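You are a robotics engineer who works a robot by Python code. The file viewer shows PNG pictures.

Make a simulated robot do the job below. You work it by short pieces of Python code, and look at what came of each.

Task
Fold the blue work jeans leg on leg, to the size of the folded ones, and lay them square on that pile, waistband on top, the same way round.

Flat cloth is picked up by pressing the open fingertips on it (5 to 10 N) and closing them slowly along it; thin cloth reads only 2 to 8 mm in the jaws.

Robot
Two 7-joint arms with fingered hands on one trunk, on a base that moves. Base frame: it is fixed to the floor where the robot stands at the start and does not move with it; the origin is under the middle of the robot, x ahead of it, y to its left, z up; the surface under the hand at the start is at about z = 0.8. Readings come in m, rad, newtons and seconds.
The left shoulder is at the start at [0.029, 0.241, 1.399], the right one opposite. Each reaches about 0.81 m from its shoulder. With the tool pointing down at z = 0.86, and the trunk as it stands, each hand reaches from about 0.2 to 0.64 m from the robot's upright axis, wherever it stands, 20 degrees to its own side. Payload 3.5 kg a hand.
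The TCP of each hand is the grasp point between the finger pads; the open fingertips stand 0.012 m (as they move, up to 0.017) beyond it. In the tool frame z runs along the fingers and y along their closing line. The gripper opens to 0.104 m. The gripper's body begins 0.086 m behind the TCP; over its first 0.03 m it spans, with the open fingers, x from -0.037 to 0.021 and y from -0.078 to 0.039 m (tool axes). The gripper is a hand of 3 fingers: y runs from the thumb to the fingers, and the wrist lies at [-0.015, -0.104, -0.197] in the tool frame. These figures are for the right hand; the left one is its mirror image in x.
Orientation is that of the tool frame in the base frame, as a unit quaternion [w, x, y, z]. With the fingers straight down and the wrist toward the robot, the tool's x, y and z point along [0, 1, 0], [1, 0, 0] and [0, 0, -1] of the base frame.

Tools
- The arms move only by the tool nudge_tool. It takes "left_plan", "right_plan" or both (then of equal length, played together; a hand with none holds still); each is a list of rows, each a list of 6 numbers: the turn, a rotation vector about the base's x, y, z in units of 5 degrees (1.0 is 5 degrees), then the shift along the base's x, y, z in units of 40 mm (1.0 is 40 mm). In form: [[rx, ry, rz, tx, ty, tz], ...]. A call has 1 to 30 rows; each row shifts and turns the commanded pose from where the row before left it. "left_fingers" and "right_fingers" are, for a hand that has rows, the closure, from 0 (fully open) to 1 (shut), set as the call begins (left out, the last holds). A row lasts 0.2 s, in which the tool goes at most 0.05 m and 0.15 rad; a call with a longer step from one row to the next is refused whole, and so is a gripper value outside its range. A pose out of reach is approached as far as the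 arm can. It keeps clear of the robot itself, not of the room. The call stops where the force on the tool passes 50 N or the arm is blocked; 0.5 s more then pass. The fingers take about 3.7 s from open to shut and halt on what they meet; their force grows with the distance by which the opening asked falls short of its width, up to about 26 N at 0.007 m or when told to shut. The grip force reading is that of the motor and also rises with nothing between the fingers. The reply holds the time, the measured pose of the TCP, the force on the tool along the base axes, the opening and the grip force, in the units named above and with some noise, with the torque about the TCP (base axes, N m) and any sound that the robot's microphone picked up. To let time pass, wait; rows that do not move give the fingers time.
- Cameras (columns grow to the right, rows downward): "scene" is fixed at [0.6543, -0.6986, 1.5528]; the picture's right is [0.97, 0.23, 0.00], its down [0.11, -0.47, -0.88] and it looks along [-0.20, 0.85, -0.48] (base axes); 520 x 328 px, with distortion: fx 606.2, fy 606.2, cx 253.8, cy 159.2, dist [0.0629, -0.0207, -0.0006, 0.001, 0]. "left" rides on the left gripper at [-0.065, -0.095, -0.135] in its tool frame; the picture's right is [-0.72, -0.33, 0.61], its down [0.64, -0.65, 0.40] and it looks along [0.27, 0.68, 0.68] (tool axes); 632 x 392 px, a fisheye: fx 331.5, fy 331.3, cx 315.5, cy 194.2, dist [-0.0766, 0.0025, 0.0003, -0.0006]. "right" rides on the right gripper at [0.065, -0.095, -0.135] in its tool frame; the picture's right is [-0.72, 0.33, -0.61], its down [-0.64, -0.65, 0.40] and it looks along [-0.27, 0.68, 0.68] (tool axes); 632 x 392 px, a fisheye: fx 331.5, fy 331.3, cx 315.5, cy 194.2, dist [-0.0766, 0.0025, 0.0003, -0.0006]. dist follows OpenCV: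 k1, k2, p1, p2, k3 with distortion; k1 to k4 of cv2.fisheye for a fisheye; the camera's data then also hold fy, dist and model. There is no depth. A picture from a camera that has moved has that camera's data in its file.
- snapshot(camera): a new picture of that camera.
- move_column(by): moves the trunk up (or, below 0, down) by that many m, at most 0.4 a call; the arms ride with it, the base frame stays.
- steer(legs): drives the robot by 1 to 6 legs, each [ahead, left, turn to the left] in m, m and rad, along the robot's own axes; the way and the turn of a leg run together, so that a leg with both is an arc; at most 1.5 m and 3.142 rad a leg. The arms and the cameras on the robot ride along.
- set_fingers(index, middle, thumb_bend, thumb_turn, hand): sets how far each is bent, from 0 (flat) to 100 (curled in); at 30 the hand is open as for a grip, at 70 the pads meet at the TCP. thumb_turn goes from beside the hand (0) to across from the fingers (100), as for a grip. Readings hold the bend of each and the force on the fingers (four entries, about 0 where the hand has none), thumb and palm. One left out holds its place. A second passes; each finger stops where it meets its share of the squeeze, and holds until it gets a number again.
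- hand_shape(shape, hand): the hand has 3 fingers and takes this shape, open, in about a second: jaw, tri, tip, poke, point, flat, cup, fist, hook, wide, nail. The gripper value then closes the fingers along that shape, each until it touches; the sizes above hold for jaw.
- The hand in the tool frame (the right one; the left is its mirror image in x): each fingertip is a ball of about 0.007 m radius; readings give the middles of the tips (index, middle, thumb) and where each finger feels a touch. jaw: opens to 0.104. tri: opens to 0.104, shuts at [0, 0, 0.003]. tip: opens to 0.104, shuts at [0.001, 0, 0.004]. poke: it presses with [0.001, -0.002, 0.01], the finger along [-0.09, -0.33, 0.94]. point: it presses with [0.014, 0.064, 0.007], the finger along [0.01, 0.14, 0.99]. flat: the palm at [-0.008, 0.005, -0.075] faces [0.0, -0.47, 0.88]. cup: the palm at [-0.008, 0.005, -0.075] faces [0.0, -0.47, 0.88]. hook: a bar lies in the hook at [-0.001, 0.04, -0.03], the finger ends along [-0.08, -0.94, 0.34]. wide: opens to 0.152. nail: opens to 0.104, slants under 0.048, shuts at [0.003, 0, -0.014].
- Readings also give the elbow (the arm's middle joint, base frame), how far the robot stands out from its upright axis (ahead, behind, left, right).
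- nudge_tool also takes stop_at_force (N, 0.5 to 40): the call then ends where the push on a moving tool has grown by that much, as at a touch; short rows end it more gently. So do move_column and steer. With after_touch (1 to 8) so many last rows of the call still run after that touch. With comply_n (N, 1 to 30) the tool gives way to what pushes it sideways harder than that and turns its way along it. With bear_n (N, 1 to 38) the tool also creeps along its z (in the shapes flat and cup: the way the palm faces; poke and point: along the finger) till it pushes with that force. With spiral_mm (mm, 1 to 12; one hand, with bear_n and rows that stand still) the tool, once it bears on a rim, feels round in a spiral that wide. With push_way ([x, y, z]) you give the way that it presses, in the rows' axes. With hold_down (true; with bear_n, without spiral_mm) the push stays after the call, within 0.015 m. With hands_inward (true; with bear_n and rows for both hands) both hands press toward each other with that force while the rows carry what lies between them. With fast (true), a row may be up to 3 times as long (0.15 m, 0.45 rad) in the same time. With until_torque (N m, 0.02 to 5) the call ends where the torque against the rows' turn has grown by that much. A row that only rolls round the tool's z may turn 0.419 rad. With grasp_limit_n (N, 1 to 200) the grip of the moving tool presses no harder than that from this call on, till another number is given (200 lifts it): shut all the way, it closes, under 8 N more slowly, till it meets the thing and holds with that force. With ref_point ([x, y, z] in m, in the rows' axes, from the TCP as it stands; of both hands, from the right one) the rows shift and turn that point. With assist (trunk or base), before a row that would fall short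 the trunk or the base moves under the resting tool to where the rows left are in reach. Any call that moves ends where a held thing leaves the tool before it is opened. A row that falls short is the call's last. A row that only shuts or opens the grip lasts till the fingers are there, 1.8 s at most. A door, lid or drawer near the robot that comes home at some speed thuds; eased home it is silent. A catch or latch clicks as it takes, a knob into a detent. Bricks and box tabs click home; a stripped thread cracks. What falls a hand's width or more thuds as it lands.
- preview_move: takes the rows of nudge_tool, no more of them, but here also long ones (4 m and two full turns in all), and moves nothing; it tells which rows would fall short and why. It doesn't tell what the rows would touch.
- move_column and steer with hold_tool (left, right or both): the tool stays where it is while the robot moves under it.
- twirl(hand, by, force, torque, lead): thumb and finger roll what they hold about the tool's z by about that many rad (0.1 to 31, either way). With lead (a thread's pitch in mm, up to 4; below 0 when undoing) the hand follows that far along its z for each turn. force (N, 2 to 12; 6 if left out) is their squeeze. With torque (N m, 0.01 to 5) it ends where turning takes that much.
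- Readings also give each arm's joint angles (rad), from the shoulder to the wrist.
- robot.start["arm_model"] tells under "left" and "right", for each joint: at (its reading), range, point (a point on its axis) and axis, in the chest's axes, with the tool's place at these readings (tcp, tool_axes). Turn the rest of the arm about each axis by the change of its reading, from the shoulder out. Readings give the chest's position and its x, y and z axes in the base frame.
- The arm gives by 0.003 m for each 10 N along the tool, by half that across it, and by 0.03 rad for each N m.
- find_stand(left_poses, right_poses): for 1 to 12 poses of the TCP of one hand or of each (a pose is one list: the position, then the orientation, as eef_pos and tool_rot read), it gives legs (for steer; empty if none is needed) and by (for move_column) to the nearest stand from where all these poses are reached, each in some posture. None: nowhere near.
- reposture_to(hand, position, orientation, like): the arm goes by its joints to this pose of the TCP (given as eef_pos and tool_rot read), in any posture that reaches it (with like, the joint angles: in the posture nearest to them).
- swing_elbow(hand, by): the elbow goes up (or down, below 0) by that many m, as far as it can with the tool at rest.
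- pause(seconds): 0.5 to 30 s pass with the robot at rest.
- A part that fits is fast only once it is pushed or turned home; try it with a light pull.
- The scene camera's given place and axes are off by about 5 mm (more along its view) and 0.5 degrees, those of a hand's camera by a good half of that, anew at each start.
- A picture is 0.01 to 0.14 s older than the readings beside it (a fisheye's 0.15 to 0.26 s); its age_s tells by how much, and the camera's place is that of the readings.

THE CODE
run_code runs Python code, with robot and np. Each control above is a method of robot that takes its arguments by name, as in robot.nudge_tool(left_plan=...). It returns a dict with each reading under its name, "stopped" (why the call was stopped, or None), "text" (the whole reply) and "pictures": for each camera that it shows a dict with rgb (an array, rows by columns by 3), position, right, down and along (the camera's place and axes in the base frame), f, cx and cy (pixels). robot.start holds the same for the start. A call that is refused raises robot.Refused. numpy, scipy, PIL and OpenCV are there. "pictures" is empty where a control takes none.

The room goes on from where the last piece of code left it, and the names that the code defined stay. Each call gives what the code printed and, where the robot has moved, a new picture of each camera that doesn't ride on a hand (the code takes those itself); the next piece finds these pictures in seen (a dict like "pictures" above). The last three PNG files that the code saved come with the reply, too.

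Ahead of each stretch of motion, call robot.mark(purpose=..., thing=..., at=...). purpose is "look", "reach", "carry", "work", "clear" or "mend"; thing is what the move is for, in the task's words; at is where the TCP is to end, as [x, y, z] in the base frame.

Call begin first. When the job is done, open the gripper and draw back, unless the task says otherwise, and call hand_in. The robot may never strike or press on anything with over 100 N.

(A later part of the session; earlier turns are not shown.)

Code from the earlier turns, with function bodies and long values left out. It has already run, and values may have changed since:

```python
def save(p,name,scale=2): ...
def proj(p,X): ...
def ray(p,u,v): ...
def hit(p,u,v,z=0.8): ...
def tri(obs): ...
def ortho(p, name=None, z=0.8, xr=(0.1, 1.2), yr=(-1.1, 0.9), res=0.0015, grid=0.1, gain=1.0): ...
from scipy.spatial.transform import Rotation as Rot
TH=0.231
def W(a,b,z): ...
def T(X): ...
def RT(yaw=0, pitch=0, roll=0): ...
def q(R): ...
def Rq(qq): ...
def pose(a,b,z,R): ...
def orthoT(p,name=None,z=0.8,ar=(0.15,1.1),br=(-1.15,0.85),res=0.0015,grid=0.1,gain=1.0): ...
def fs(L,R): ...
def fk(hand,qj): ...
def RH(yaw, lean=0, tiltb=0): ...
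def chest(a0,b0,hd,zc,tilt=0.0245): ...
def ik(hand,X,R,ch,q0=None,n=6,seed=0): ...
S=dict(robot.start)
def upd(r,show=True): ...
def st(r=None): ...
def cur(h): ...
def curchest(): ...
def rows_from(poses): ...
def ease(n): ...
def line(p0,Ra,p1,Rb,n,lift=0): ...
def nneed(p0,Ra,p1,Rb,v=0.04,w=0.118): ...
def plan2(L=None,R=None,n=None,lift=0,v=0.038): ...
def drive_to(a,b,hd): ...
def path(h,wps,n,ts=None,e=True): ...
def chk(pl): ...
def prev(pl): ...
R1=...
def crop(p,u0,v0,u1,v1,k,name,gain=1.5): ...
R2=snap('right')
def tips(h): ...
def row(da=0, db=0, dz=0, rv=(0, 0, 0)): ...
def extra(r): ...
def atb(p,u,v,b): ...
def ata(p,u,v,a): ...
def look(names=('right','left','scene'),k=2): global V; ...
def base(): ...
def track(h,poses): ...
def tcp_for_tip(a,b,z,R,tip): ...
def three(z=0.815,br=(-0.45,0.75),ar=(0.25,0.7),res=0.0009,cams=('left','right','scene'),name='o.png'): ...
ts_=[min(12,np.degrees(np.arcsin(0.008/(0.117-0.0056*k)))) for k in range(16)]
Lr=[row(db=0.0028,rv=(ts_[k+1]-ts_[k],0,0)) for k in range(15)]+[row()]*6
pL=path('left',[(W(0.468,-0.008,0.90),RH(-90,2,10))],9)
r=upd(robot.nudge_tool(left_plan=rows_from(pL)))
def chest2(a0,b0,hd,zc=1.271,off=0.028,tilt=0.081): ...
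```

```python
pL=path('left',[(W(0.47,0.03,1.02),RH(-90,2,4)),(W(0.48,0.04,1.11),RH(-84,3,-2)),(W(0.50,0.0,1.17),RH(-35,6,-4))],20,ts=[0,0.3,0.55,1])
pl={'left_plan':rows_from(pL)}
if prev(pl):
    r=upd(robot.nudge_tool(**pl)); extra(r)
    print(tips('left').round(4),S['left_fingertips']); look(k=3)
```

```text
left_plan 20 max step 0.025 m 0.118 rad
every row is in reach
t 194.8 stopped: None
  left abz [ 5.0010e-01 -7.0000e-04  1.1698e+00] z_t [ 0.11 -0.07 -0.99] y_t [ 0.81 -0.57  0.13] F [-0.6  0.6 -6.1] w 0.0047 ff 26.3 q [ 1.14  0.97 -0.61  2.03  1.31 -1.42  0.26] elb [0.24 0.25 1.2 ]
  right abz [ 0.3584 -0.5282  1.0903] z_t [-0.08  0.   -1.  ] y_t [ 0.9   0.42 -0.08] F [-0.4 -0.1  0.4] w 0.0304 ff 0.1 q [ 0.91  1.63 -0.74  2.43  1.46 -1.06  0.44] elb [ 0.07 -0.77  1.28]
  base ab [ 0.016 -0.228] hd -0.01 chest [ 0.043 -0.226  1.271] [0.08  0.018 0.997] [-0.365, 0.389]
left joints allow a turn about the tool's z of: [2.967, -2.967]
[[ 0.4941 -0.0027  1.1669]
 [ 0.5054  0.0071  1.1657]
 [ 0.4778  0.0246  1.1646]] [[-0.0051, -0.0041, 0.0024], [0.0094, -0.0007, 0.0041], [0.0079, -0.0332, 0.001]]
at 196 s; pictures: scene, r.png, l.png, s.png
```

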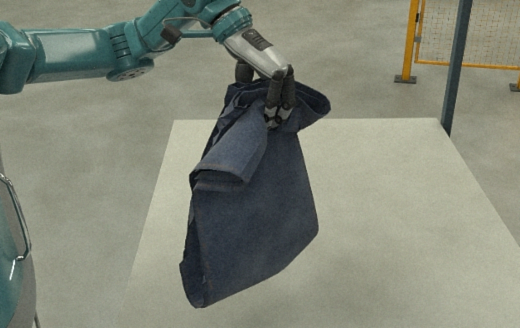

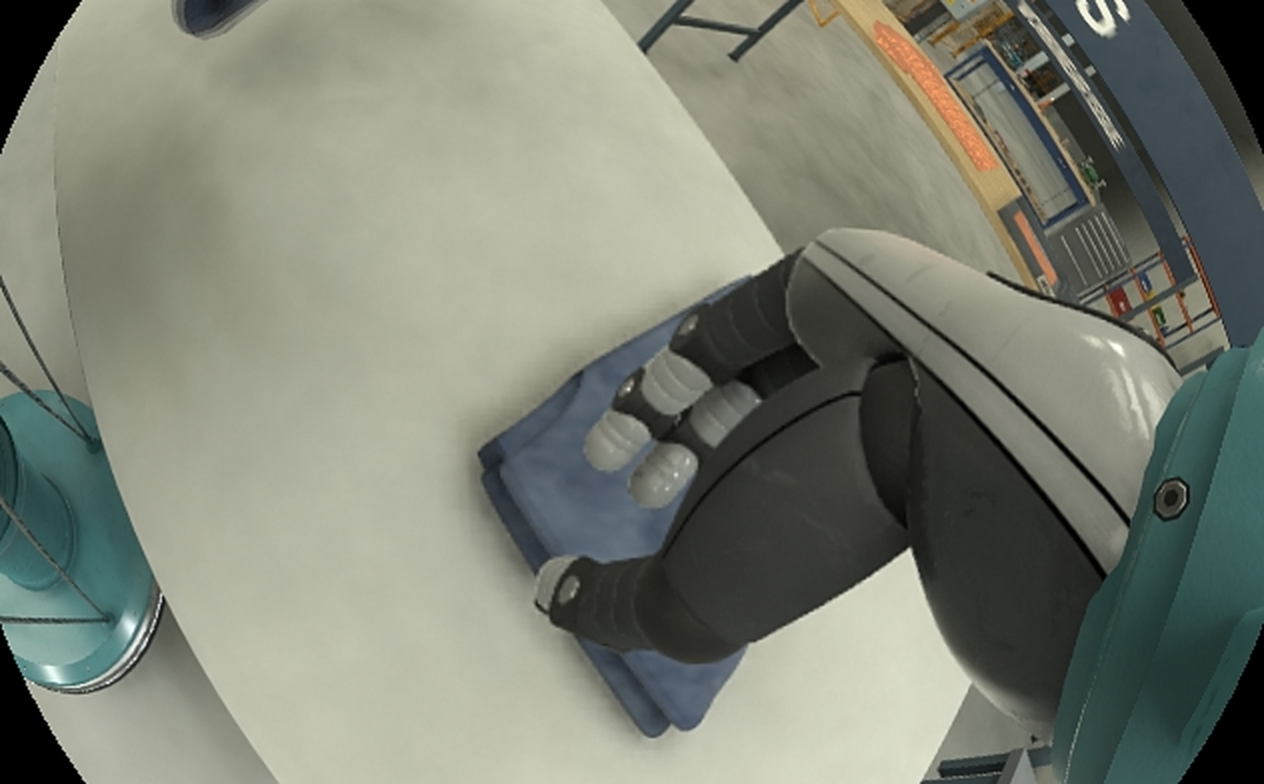

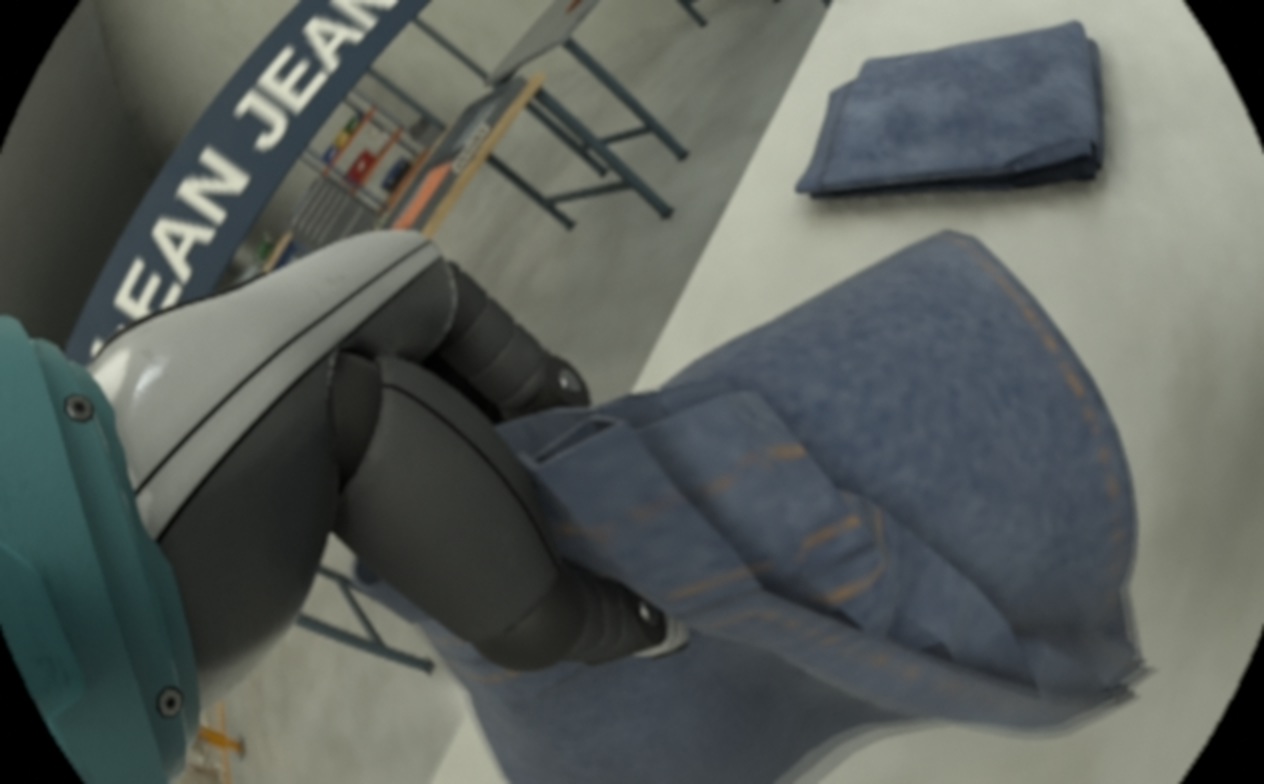

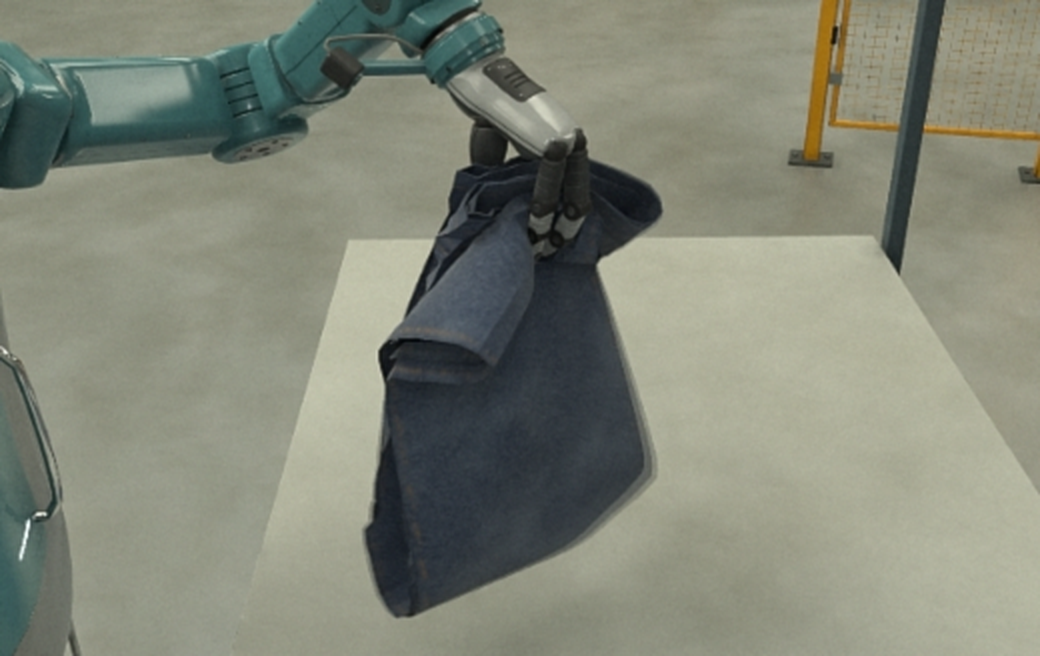

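```python
look(k=4,names=())
crop(V['scene'],160,60,350,328,5,'z.png',2.0); crop(V['right'],60,0,180,50,8,'z2.png',1.6)
X,e=tri([(V['scene'],200,307),(V['right'],101,18)]); print(T(X).round(3),e)
for b in (0.05,0.1,0.15,0.2): print(b,atb(V['scene'],322,236,b).round(3))
print(S['left_force'],S['left_torque'])
```

```text
[ 0.385 -0.052  0.854] [0.009055136314096884, 0.009055078223852929]
0.05 [0.598 0.05  0.914]
0.1 [0.605 0.1   0.878]
0.15 [0.612 0.15  0.841]
0.2 [0.619 0.2   0.805]
[-0.7, 0.5, -6.1] [-0.12, -0.24, -0.1]
at 200 s; pictures: z.png, z2.png
```

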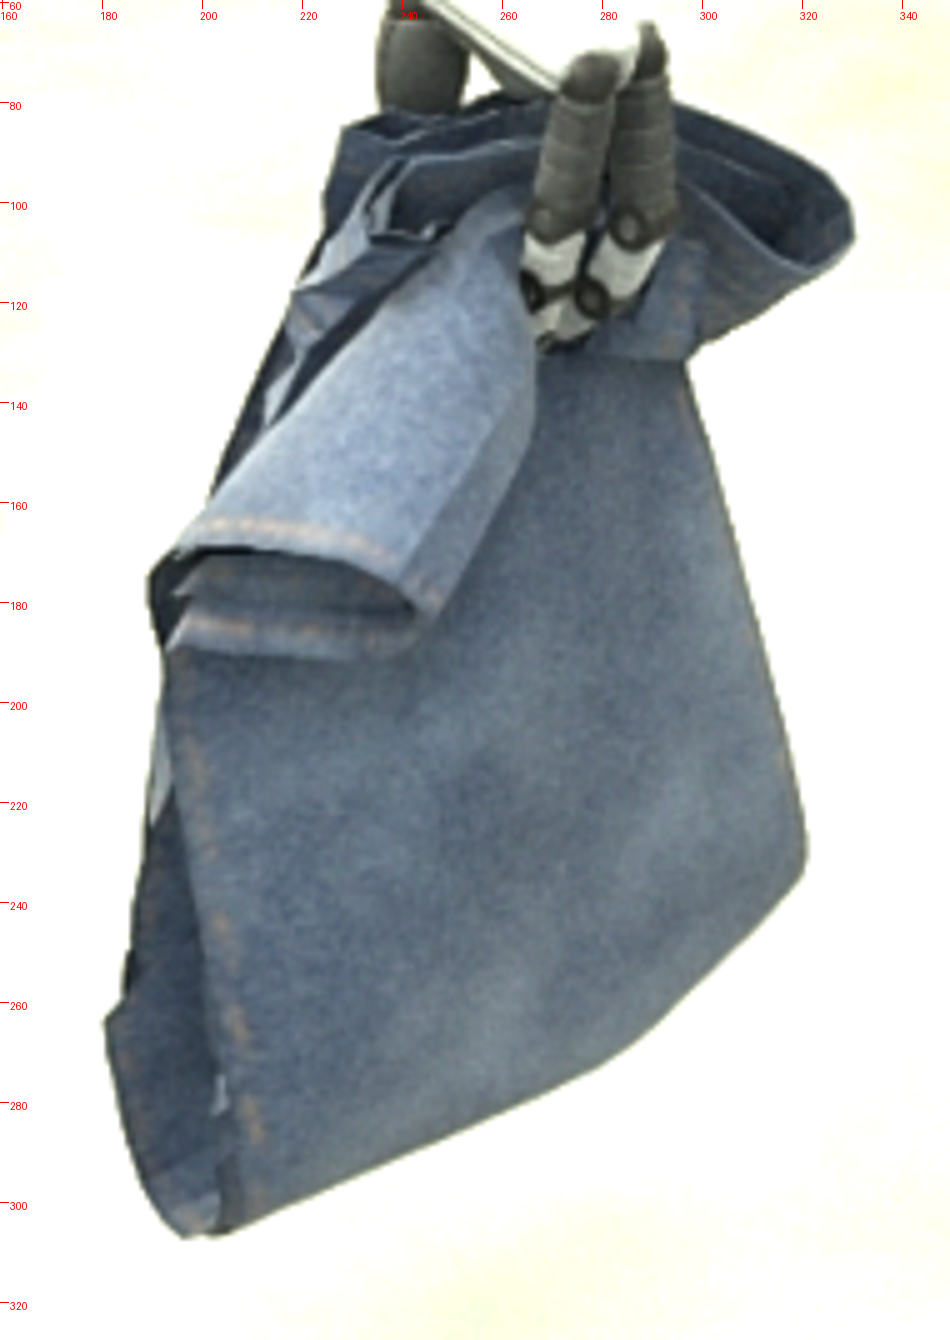

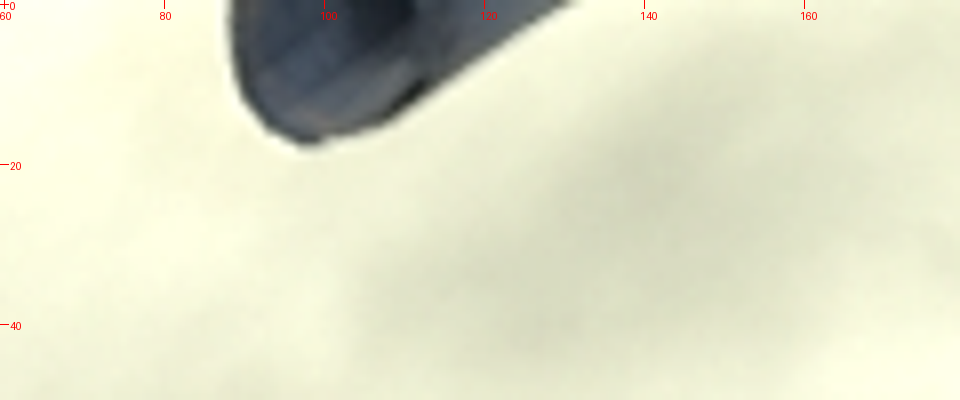

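```python
look(names=('left','right','scene'))
print(base(), cur('left'), cur('right'))
print(tips('left'))
```

```text
(np.float64(0.01581862090907104), np.float64(-0.22756632271172092), -0.010000000000000009) (array([0.487 , 0.1138, 1.1698]), Rotation.from_matrix(array([[ 0.37002987,  0.92131899,  0.11937009],
                            [ 0.92901538, -0.36735974, -0.04446627],
                            [ 0.00288415,  0.12735049, -0.99185358]]))) (array([ 0.4698, -0.4321,  1.0903]), Rotation.from_matrix(array([[-0.61906382,  0.78104587, -0.08202035],
                            [ 0.78448064,  0.61989049, -0.0180526 ],
                            [ 0.03674373, -0.07551909, -0.99646714]])))
[[ 0.49411933 -0.00274047  1.16688271]
 [ 0.50536993  0.00709095  1.16567137]
 [ 0.47776789  0.02455794  1.16460289]]
at 201 s; pictures: l.png, r.png, s.png
```

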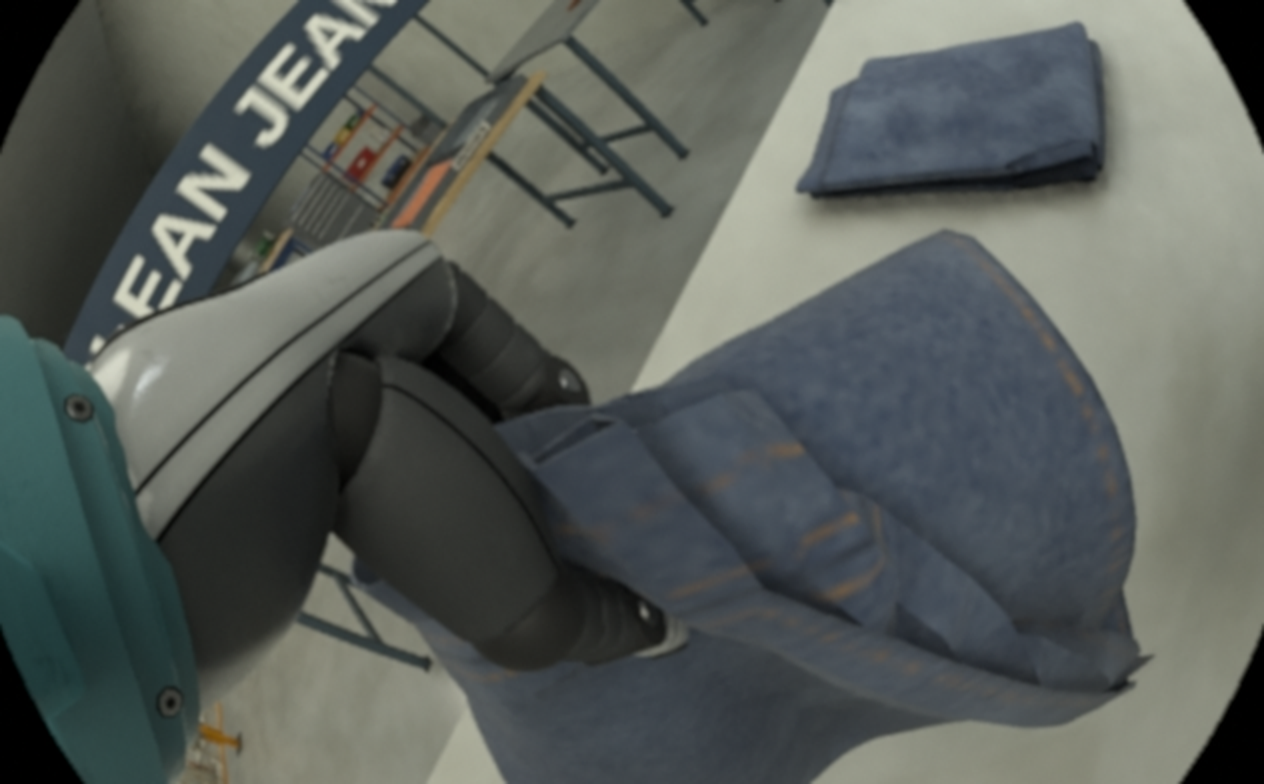

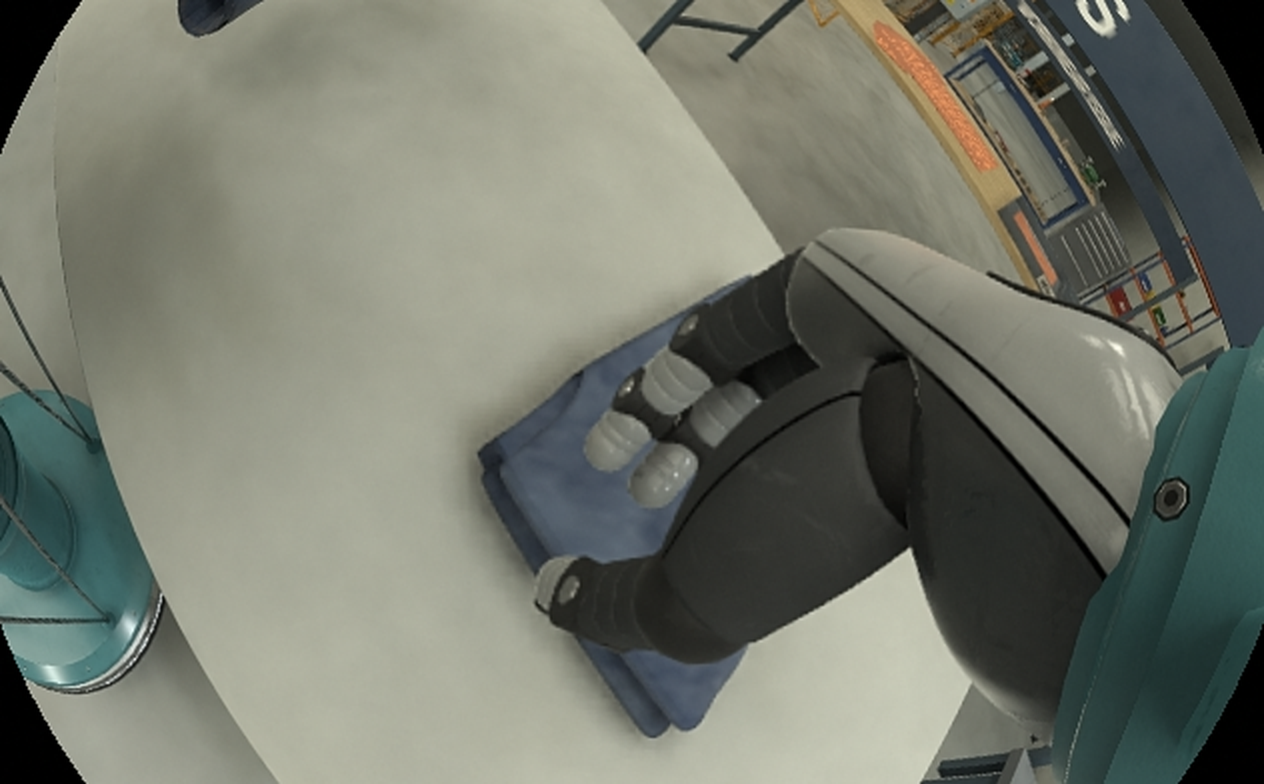

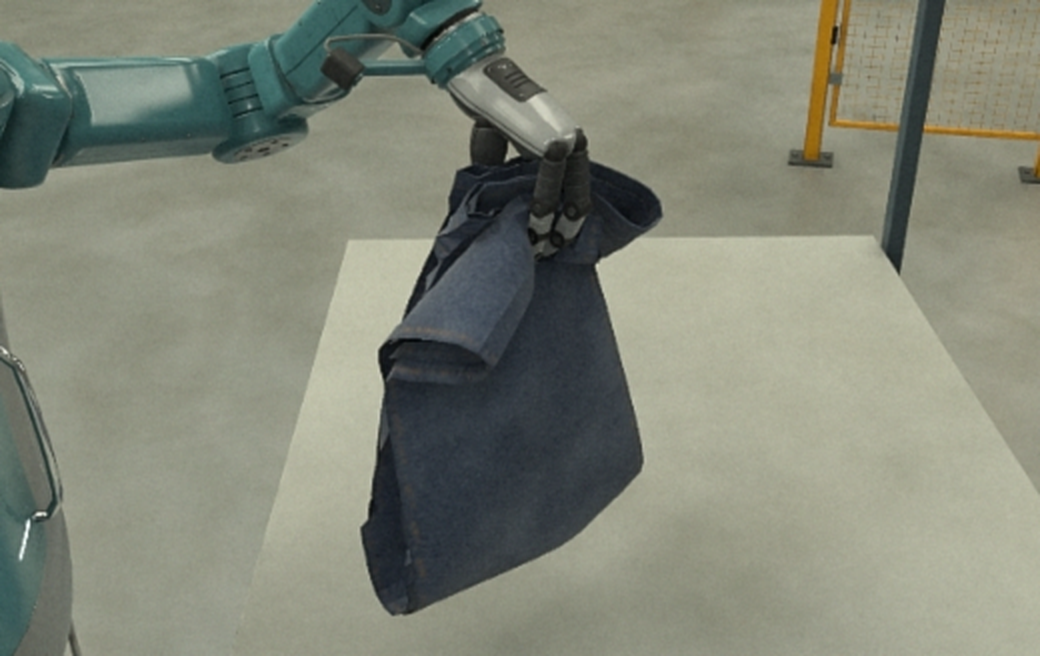

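```python
print(S['left_joint angles'])
for j in robot.start['arm_model']['left']['joints'] if 'joints' in robot.start['arm_model']['left'] else []:
    print(j['range'])
def carry_back(a,b,z,R,a0,b0,hd):
    # pose to take now so that after the drive it is (a,b,z,R)
    ca,cb,ch=base(); d=np.array([a-a0,b-b0]); th=ch-hd
    d2=np.array([np.cos(th)*d[0]-np.sin(th)*d[1],np.sin(th)*d[0]+np.cos(th)*d[1]])
    return W(ca+d2[0],cb+d2[1],z),Rot.from_euler('z',th)*R
for stand in [(0.05,-0.62,-0.35),(0.05,-0.58,-0.35),(0.05,-0.66,-0.2)]:
  for (a,z,pit) in [(0.50,1.18,8),(0.51,1.19,12),(0.50,1.18,15)]:
    p,R_=carry_back(a,-0.565,z,RH(2,pit),*stand)
    ps=line(*cur('left'),p,R_,10)
    tr=track('left',ps)
    print(stand,(a,z,pit),T(p).round(3),tr[-1])
    prev({'left_plan':rows_from(ps)})
```

```text
[1.138, 0.969, -0.609, 2.032, 1.311, -1.415, 0.255]
(0.05, -0.62, -0.35) (0.5, 1.18, 8) [ 0.422 -0.026  1.18 ] (np.float64(0.0), array([ 1.82,  0.83, -1.35,  2.43,  1.14, -1.98,  1.8 ]), array([0.29, 0.22, 1.31]), array([ 0.29, -0.06,  1.36]))
left_plan 10 max step 0.010 m 0.122 rad
every row is in reach
(0.05, -0.62, -0.35) (0.51, 1.19, 12) [ 0.431 -0.022  1.19 ] (np.float64(0.0), array([ 1.85,  0.83, -1.37,  2.43,  1.08, -1.98,  1.79]), array([0.28, 0.22, 1.32]), array([ 0.29, -0.06,  1.36]))
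left_plan 10 max step 0.009 m 0.122 rad
every row is in reach
(0.05, -0.62, -0.35) (0.5, 1.18, 15) [ 0.422 -0.026  1.18 ] (np.float64(0.005), array([ 2.46,  0.73, -2.05,  2.48,  1.21, -1.58,  2.07]), array([0.24, 0.19, 1.44]), array([ 0.28, -0.07,  1.35]))
left_plan 10 max step 0.010 m 0.123 rad
every row is in reach
(0.05, -0.58, -0.35) (0.5, 1.18, 8) [ 0.435 -0.063  1.18 ] (np.float64(0.0), array([ 1.86,  0.68, -1.41,  2.33,  1.14, -1.98,  1.86]), array([0.31, 0.18, 1.33]), array([ 0.31, -0.1 ,  1.36]))
left_plan 10 max step 0.011 m 0.122 rad
every row is in reach
(0.05, -0.58, -0.35) (0.51, 1.19, 12) [ 0.444 -0.06   1.19 ] (np.float64(0.0), array([ 1.89,  0.69, -1.44,  2.34,  1.09, -1.98,  1.86]), array([0.31, 0.18, 1.33]), array([ 0.31, -0.1 ,  1.36]))
left_plan 10 max step 0.010 m 0.122 rad
every row is in reach
(0.05, -0.58, -0.35) (0.5, 1.18, 15) [ 0.435 -0.063  1.18 ] (np.float64(0.0), array([ 1.94,  0.66, -1.53,  2.41,  1.06, -1.98,  1.96]), array([0.31, 0.18, 1.34]), array([ 0.29, -0.1 ,  1.34]))
left_plan 10 max step 0.011 m 0.123 rad
every row is in reach
(0.05, -0.66, -0.2) (0.5, 1.18, 8) [ 0.44  -0.049  1.18 ] (np.float64(0.0), array([ 1.63,  0.77, -1.16,  2.37,  1.02, -1.98,  1.58]), array([0.3 , 0.2 , 1.28]), array([ 0.31, -0.06,  1.36]))
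left_plan 10 max step 0.010 m 0.104 rad
every row is in reach
(0.05, -0.66, -0.2) (0.51, 1.19, 12) [ 0.45  -0.047  1.19 ] (np.float64(0.0), array([ 1.64,  0.77, -1.17,  2.38,  0.96, -1.98,  1.56]), array([0.3 , 0.2 , 1.28]), array([ 0.31, -0.06,  1.36]))
left_plan 10 max step 0.009 m 0.104 rad
every row is in reach
(0.05, -0.66, -0.2) (0.5, 1.18, 15) [ 0.44  -0.049  1.18 ] (np.float64(0.0), array([ 1.66,  0.78, -1.25,  2.46,  0.91, -1.98,  1.64]), array([0.3 , 0.21, 1.28]), array([ 0.29, -0.07,  1.34]))
left_plan 10 max step 0.010 m 0.105 rad
every row is in reach
at 201 s; pictures: scene
```

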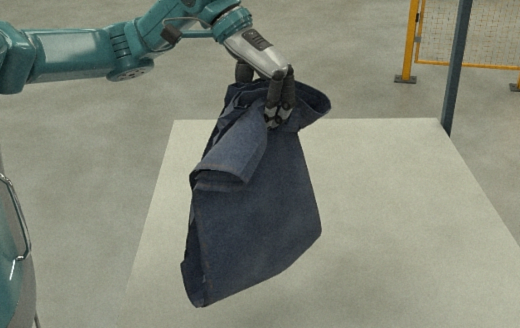

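```python
arc=[(0.50,1.18,6),(0.56,1.145,6),(0.64,1.09,8),(0.72,1.01,10),(0.77,0.94,10),(0.785,0.87,10),(0.80,0.87,0),(0.83,0.87,10)]
for stand in [(0.05,-0.62,-0.35),(0.05,-0.66,-0.2),(0.05,-0.62,-0.2),(0.05,-0.70,-0.1)]:
    ch=chest2(*stand); p,R_=carry_back(0.5,-0.565,1.18,RH(2,6),*stand)
    qq=track('left',line(*cur('left'),p,R_,10))[-1][1]
    print(stand)
    for a,z,pit in arc:
        e,qq=ik('left',W(a,-0.565,z),RH(2,pit),ch,q0=qq,n=1)
        print('  ',a,z,pit,round(e,3),qq.round(2))
am=robot.start['arm_model']['left']; print(type(am), am.keys() if hasattr(am,'keys') else '')
print([j['range'] for j in (am['joints'] if 'joints' in am else am)] if True else '')
```

```text
(0.05, -0.62, -0.35)
   0.5 1.18 6 0.0 [ 1.8   0.84 -1.31  2.41  1.17 -1.98  1.77]
   0.56 1.145 6 0.0 [ 1.65  0.89 -1.33  2.26  0.95 -1.83  1.59]
   0.64 1.09 8 0.0 [ 1.53  0.88 -1.42  2.01  0.74 -1.58  1.46]
   0.72 1.01 10 0.0 [ 1.41  0.79 -1.5   1.64  0.58 -1.26  1.41]
   0.77 0.94 10 0.0 [ 1.32  0.65 -1.53  1.27  0.54 -1.01  1.36]
   0.785 0.87 10 0.0 [ 1.21  0.52 -1.55  0.97  0.48 -0.81  1.38]
   0.8 0.87 0 0.0 [ 1.21  0.33 -1.24  0.55  0.72 -0.8   0.84]
   0.83 0.87 10 0.0 [ 1.2   0.27 -1.29  0.42  0.55 -0.61  0.99]
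(0.05, -0.66, -0.2)
   0.5 1.18 6 0.0 [ 1.62  0.78 -1.14  2.35  1.06 -1.98  1.56]
   0.56 1.145 6 0.0 [ 1.5   0.79 -1.17  2.18  0.87 -1.81  1.4 ]
   0.64 1.09 8 0.0 [ 1.41  0.76 -1.26  1.91  0.69 -1.55  1.28]
   0.72 1.01 10 0.0 [ 1.31  0.64 -1.33  1.51  0.55 -1.22  1.21]
   0.77 0.94 10 0.0 [ 1.25  0.48 -1.36  1.1   0.51 -0.95  1.14]
   0.785 0.87 10 0.0 [ 1.18  0.31 -1.38  0.72  0.49 -0.7   1.11]
   0.8 0.87 0 0.013 [ 1.21  0.03 -0.47  0.2   0.17 -0.67  0.47]
   0.83 0.87 10 0.018 [ 1.16 -0.03  0.16  0.2  -0.52 -0.46  0.49]
(0.05, -0.62, -0.2)
   0.5 1.18 6 0.0 [ 1.7   0.64 -1.24  2.28  1.06 -1.98  1.65]
   0.56 1.145 6 0.0 [ 1.56  0.66 -1.25  2.11  0.87 -1.84  1.47]
   0.64 1.09 8 0.0 [ 1.46  0.64 -1.32  1.84  0.69 -1.57  1.34]
   0.72 1.01 10 0.0 [ 1.36  0.53 -1.4   1.44  0.55 -1.24  1.27]
   0.77 0.94 10 0.0 [ 1.29  0.37 -1.42  1.01  0.52 -0.95  1.19]
   0.785 0.87 10 0.0 [ 1.21  0.17 -1.44  0.57  0.52 -0.68  1.13]
   0.8 0.87 0 0.02 [ 1.21 -0.04 -0.35  0.2  -0.02 -0.67  0.54]
   0.83 0.87 10 0.026 [ 1.17 -0.12  0.47  0.2  -0.9  -0.44  0.55]
(0.05, -0.7, -0.1)
   0.5 1.18 6 0.0 [ 1.47  0.75 -0.98  2.32  0.98 -1.97  1.37]
   0.56 1.145 6 0.0 [ 1.41  0.75 -1.06  2.13  0.83 -1.78  1.24]
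   0.64 1.09 8 0.0 [ 1.34  0.7  -1.15  1.84  0.67 -1.51  1.13]
   0.72 1.01 10 0.0 [ 1.26  0.56 -1.22  1.43  0.54 -1.17  1.05]
   0.77 0.94 10 0.0 [ 1.22  0.37 -1.25  0.97  0.52 -0.88  0.95]
   0.785 0.87 10 0.0 [ 1.19  0.15 -1.27  0.46  0.56 -0.57  0.83]
   0.8 0.87 0 0.026 [ 1.21 -0.01 -0.46  0.2   0.18 -0.62  0.38]
   0.83 0.87 10 0.032 [ 1.17 -0.08  0.34  0.2  -0.6  -0.4   0.33]
<class 'dict'> dict_keys(['at', 'range', 'point', 'axis', 'slides', 'tcp', 'tool_axes'])
Traceback (most recent call last):
  File "code68", line 10, in <module>
    print([j['range'] for j in (am['joints'] if 'joints' in am else am)] if True else '')
           ~^^^^^^^^^
TypeError: string indices must be integers, not 'str'
at 201 s; pictures: none, as the robot has not moved
```

```python
STAND=(0.05,-0.62,-0.35)
p,R_=carry_back(0.495,-0.565,1.188,RH(2,7),*STAND)
pl={'left_plan':rows_from(line(*cur('left'),p,R_,13))}
if prev(pl):
    robot.mark(purpose='carry',thing='folded blue work jeans',at=[float(x) for x in W(0.785,-0.565,0.87)])
    r=upd(robot.nudge_tool(**pl))
    look(names=('left','right','scene'))
    print(tips('left'))
```

```text
left_plan 13 max step 0.009 m 0.095 rad
every row is in reach
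t 204.1 stopped: None
  left abz [ 0.4159 -0.0271  1.1881] z_t [ 0.11  0.04 -0.99] y_t [0.92 0.36 0.12] F [-0.1  0.6 -6.2] w 0.0043 ff 26.0 q [ 1.81  0.82 -1.28  2.42  1.19 -2.01  1.78] elb [0.29 0.22 1.31]
  right abz [ 0.3582 -0.5281  1.0908] z_t [-0.08  0.   -1.  ] y_t [ 0.9   0.42 -0.07] F [-0.2 -0.1 -0.3] w 0.0304 ff 0.0 q [ 0.91  1.63 -0.74  2.43  1.46 -1.06  0.44] elb [ 0.07 -0.77  1.28]
  base ab [ 0.016 -0.228] hd -0.01 chest [ 0.043 -0.226  1.271] [0.079 0.018 0.997] [-0.365, 0.389]
[[ 0.41314834 -0.0342568   1.1868065 ]
 [ 0.41231357 -0.01848883  1.18390921]
 [ 0.38262256 -0.02892702  1.18251345]]
at 205 s; pictures: scene, l.png, r.png, s.png
```

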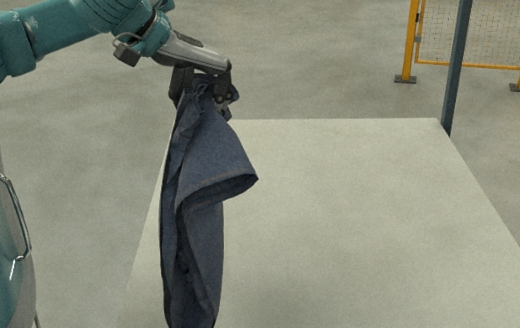

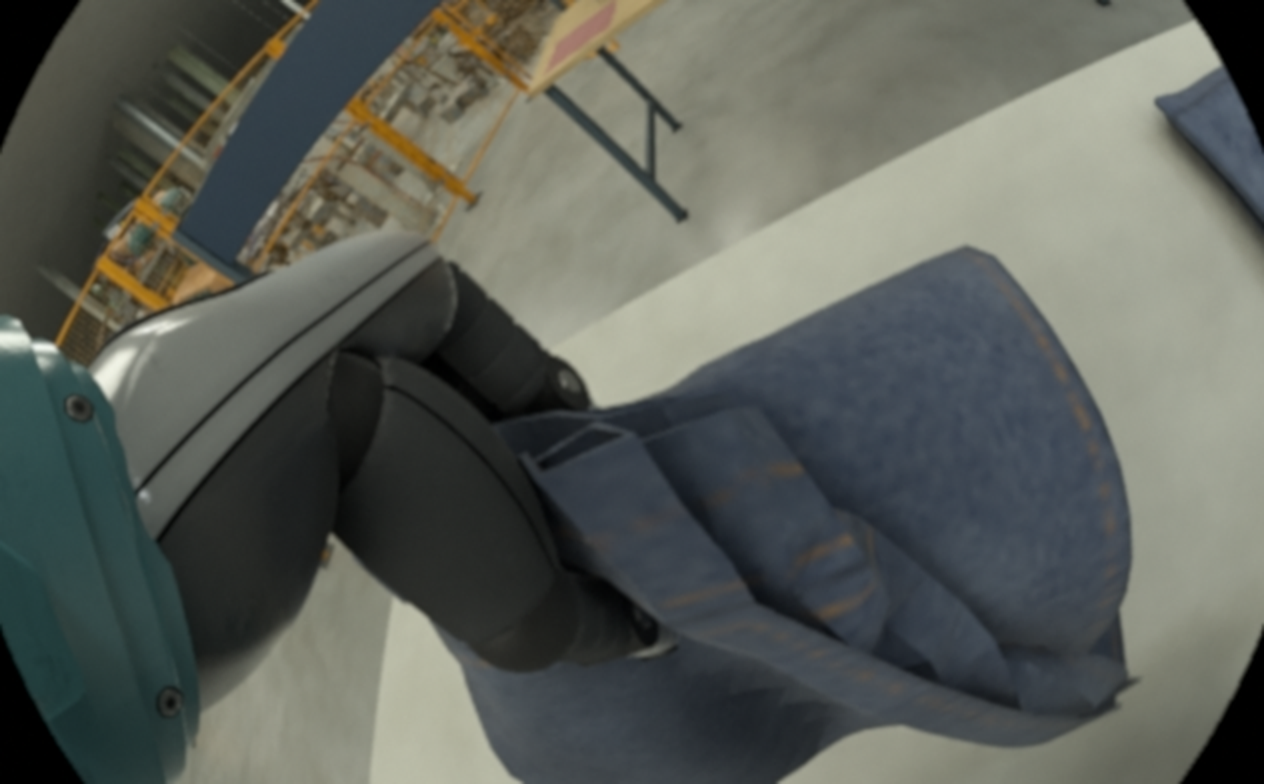

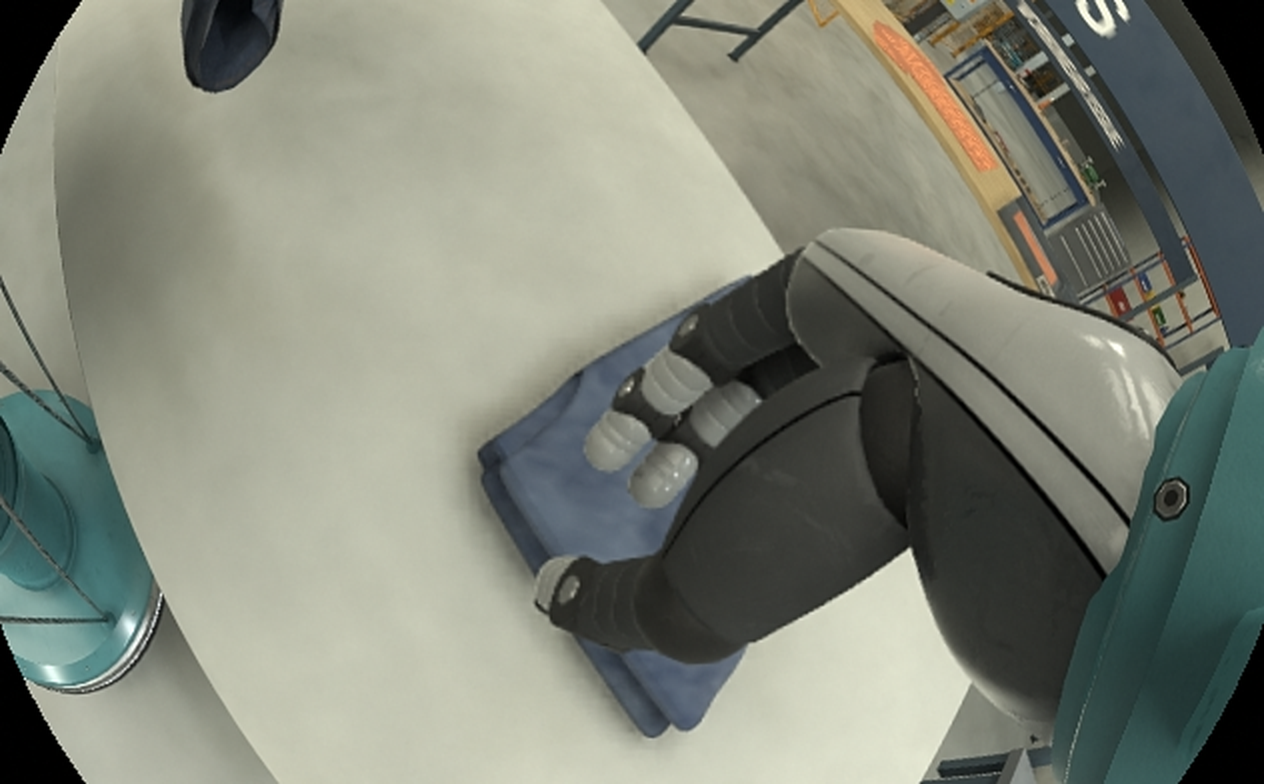

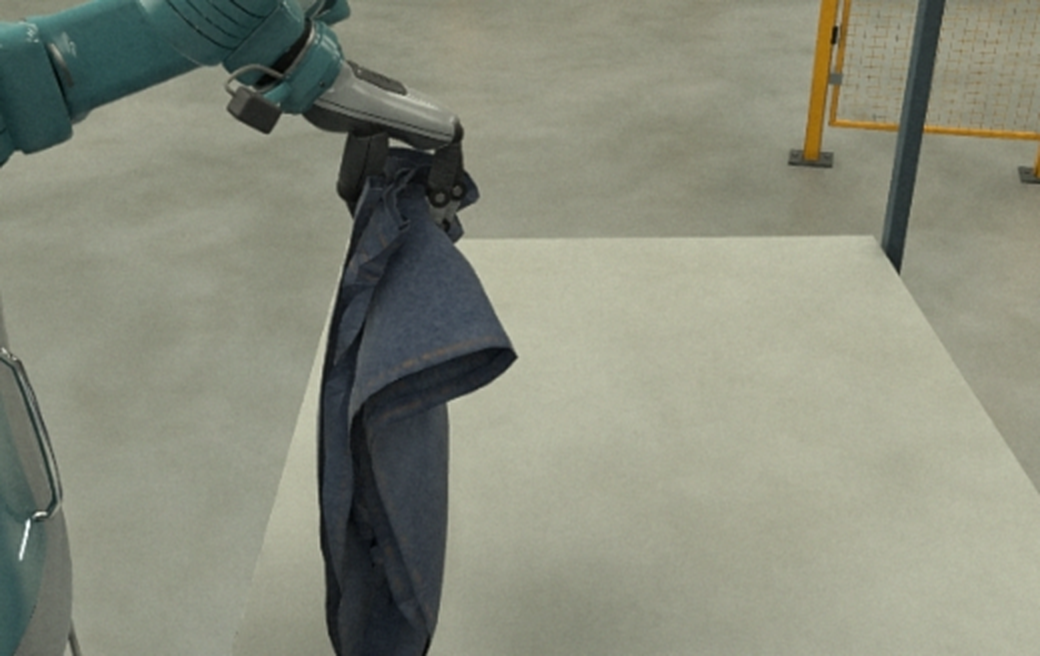

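```python
leg=drive_to(*STAND); print(leg)
r=upd(robot.steer(legs=[leg]))
look(names=('left','right'))
print(tips('left'))
three(z=0.85,br=(-0.9,-0.3),ar=(0.3,0.95),res=0.0012,cams=('left','right'))
```

```text
[0.10438844636972335, -0.3818103179476165, -0.33999999999999997]
t 208.5 stopped: None
  left abz [ 0.4948 -0.5662  1.1877] z_t [ 0.12 -0.   -0.99] y_t [0.99 0.03 0.12] F [-0.3  0.7 -6.7] w 0.0047 ff 26.2 q [ 1.8   0.82 -1.29  2.42  1.18 -2.01  1.79] elb [ 0.46 -0.3   1.31]
  right abz [ 0.2713 -1.0185  1.0901] z_t [-0.08  0.03 -1.  ] y_t [ 0.99  0.1  -0.07] F [-0.2  0.3  0.3] w 0.0304 ff 0.0 q [ 0.91  1.63 -0.74  2.43  1.46 -1.06  0.44] elb [-0.08 -1.15  1.28]
  base ab [ 0.046 -0.614] hd -0.35 chest [ 0.076 -0.628  1.271] [ 0.081 -0.01   0.997] [-0.365, 0.389]
[[ 0.48982346 -0.57200899  1.18640191]
 [ 0.49428087 -0.55686428  1.18348828]
 [ 0.46189332 -0.55898896  1.1818813 ]]
at 209 s; pictures: scene, l.png, r.png, o.png
```

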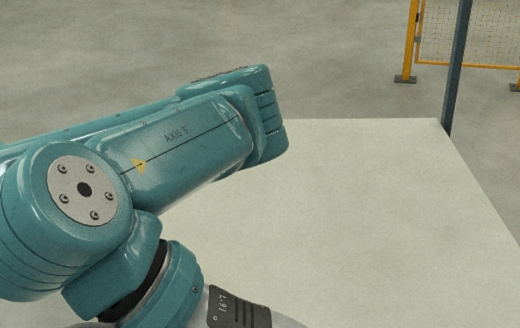

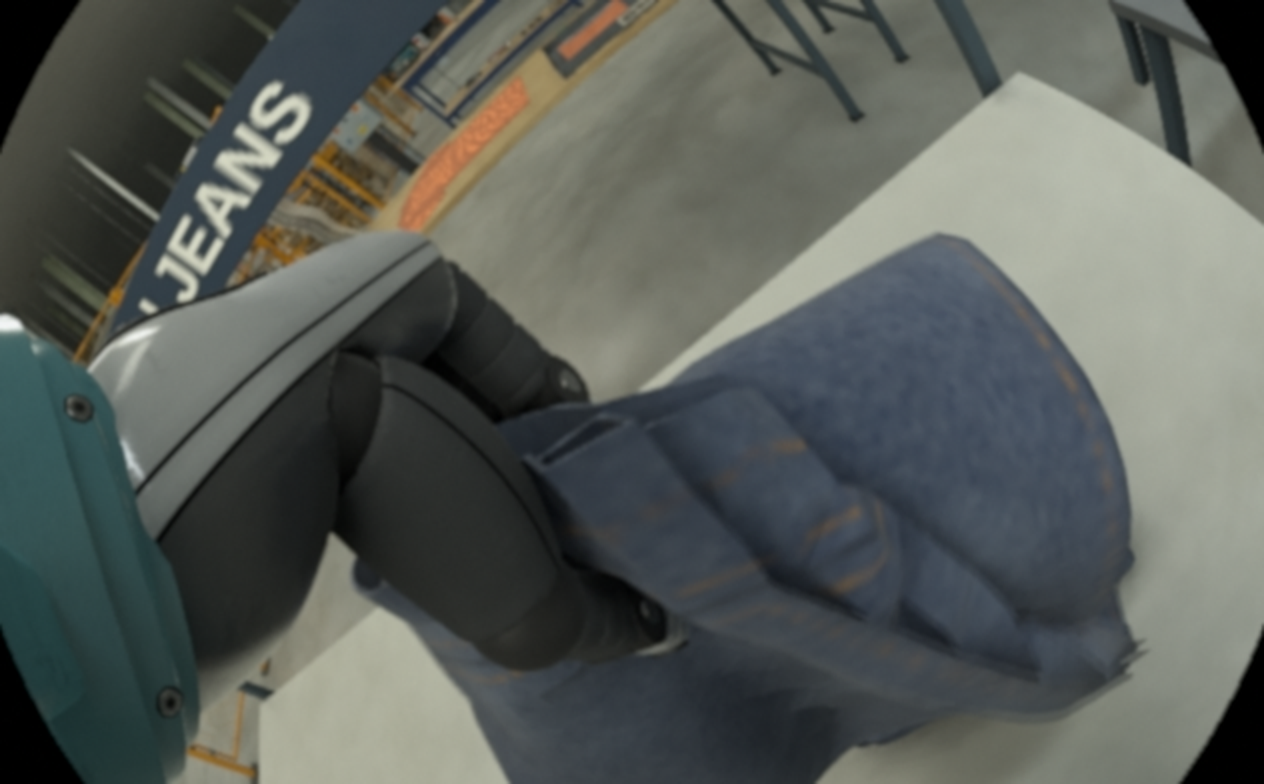

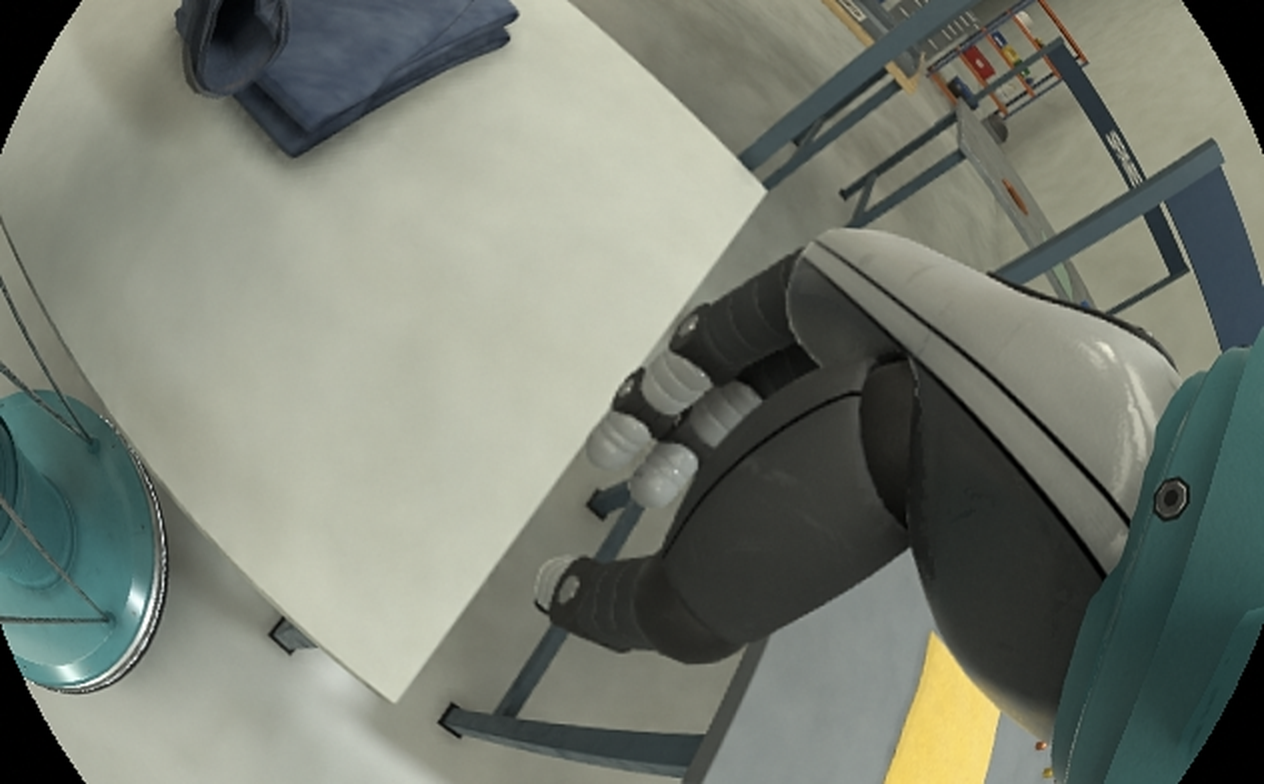

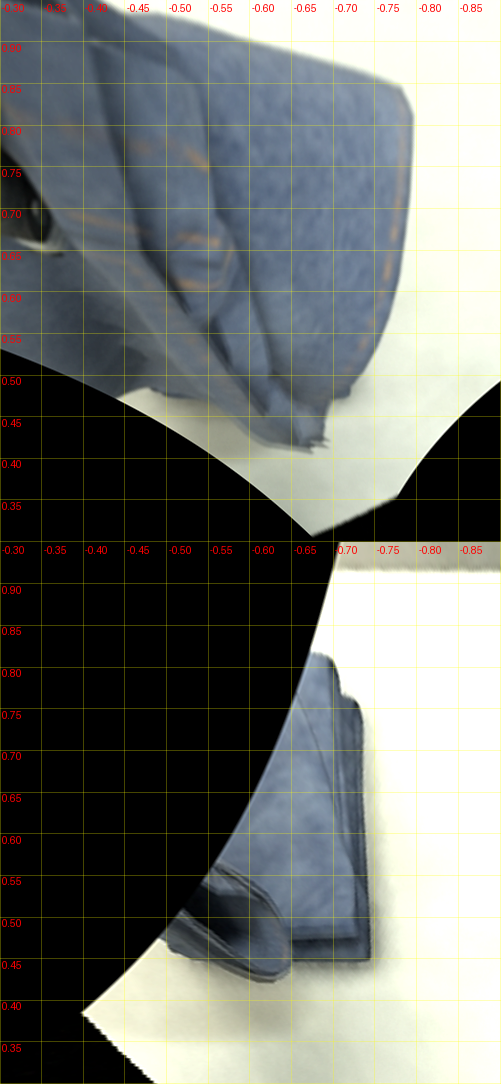

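```python
print({k:(v if k!='rgb' else v.shape) for k,v in V['right'].items()})
def vcam(h,p,R):
    c=dict(V[h]); p0,R0=cur(h); D=R*R0.inv()
    c['position']=p+D.apply(np.array(c['position'])-p0)
    for k in('right','down','along'): c[k]=D.apply(np.array(c[k]))
    return c
keys={'pinch':(0.49,-0.565,1.18),'botR':(0.48,-0.71,0.87),'botL':(0.48,-0.45,0.88),'nearR':(0.478,-0.73,0.85),'farR':(0.86,-0.70,0.85),'farL':(0.86,-0.44,0.85),'mid':(0.72,-0.565,1.0),'wing':(0.6,-0.7,1.08)}
for (a,b,z,yaw,le,tb) in [(0.40,-0.98,1.08,50,10,15),(0.45,-0.98,1.05,60,10,20),(0.45,-0.98,1.05,50,15,25),(0.50,-0.98,1.05,60,10,25),(0.5,-0.95,1.05,65,5,25)]:
    p=W(a,b,z);R_=RH(yaw,le,tb); c=vcam('right',p,R_)
    print((a,b,z,yaw,le,tb),T(c['position']).round(2),track('right',line(*cur('right'),p,R_,8))[-1])
    print('   ',{k:tuple(int(x) for x in proj(c,W(*v)[None])[:2]) if False else tuple(int(np.ravel(x)[0]) for x in proj(c,W(*v)[None])[:2]) for k,v in keys.items()})
```

```text
{'position': array([ 0.3981, -0.8987,  1.2344]), 'right': array([ 0.5871, -0.5833,  0.5614]), 'down': array([-0.4459, -0.8117, -0.3771]), 'along': array([ 0.6757, -0.029 , -0.7366]), 'f': 331.5, 'cx': 315.5, 'cy': 194.2, 'fy': 331.3, 'dist': array([-0.0766,  0.0025,  0.0003, -0.0006]), 'model': 'fisheye', 'age_s': 0.233, 'rgb': (392, 632, 3)}
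(0.4, -0.98, 1.08, 50, 10, 15) [ 0.27 -1.04  1.18] (np.float64(0.0), array([ 0.9 ,  1.11, -0.73,  1.86,  1.93, -1.04, -0.71]), array([ 0.04, -1.15,  1.18]), array([ 0.31, -1.11,  1.24]))
    {'pinch': (285, -29), 'botR': (182, 169), 'botL': (170, 72), 'nearR': (177, 187), 'farR': (328, 202), 'farL': (288, 126), 'mid': (307, 97), 'wing': (324, 86)}
(0.45, -0.98, 1.05, 60, 10, 20) [ 0.32 -1.07  1.14] (np.float64(0.0), array([ 0.95,  0.87, -0.75,  1.5 ,  1.99, -1.2 , -1.04]), array([ 0.1 , -1.12,  1.15]), array([ 0.38, -1.14,  1.19]))
    {'pinch': (298, -22), 'botR': (178, 170), 'botL': (181, 83), 'nearR': (170, 189), 'farR': (335, 233), 'farL': (300, 156), 'mid': (319, 118), 'wing': (333, 93)}
(0.45, -0.98, 1.05, 50, 15, 25) [ 0.31 -1.05  1.13] (np.float64(0.0), array([ 0.82,  0.95, -0.7 ,  1.62,  2.05, -0.97, -0.94]), array([ 0.07, -1.13,  1.14]), array([ 0.35, -1.14,  1.17]))
    {'pinch': (236, -26), 'botR': (136, 186), 'botL': (124, 95), 'nearR': (132, 206), 'farR': (296, 223), 'farL': (247, 151), 'mid': (264, 111), 'wing': (281, 85)}
(0.5, -0.98, 1.05, 60, 10, 25) [ 0.37 -1.07  1.13] (np.float64(0.0), array([ 1.05,  0.69, -0.75,  1.19,  2.01, -1.28, -1.14]), array([ 0.15, -1.1 ,  1.15]), array([ 0.43, -1.15,  1.18]))
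    {'pinch': (257, -24), 'botR': (140, 178), 'botL': (149, 94), 'nearR': (134, 197), 'farR': (315, 242), 'farL': (276, 166), 'mid': (289, 122), 'wing': (295, 88)}
(0.5, -0.95, 1.05, 65, 5, 25) [ 0.39 -1.06  1.14] (np.float64(0.0), array([ 1.11,  0.61, -0.81,  1.14,  2.01, -1.36, -1.14]), array([ 0.18, -1.09,  1.15]), array([ 0.45, -1.12,  1.18]))
    {'pinch': (284, -11), 'botR': (164, 198), 'botL': (177, 110), 'nearR': (156, 217), 'farR': (347, 265), 'farL': (310, 186), 'mid': (322, 142), 'wing': (326, 107)}
at 209 s; pictures: none, as the robot has not moved
```

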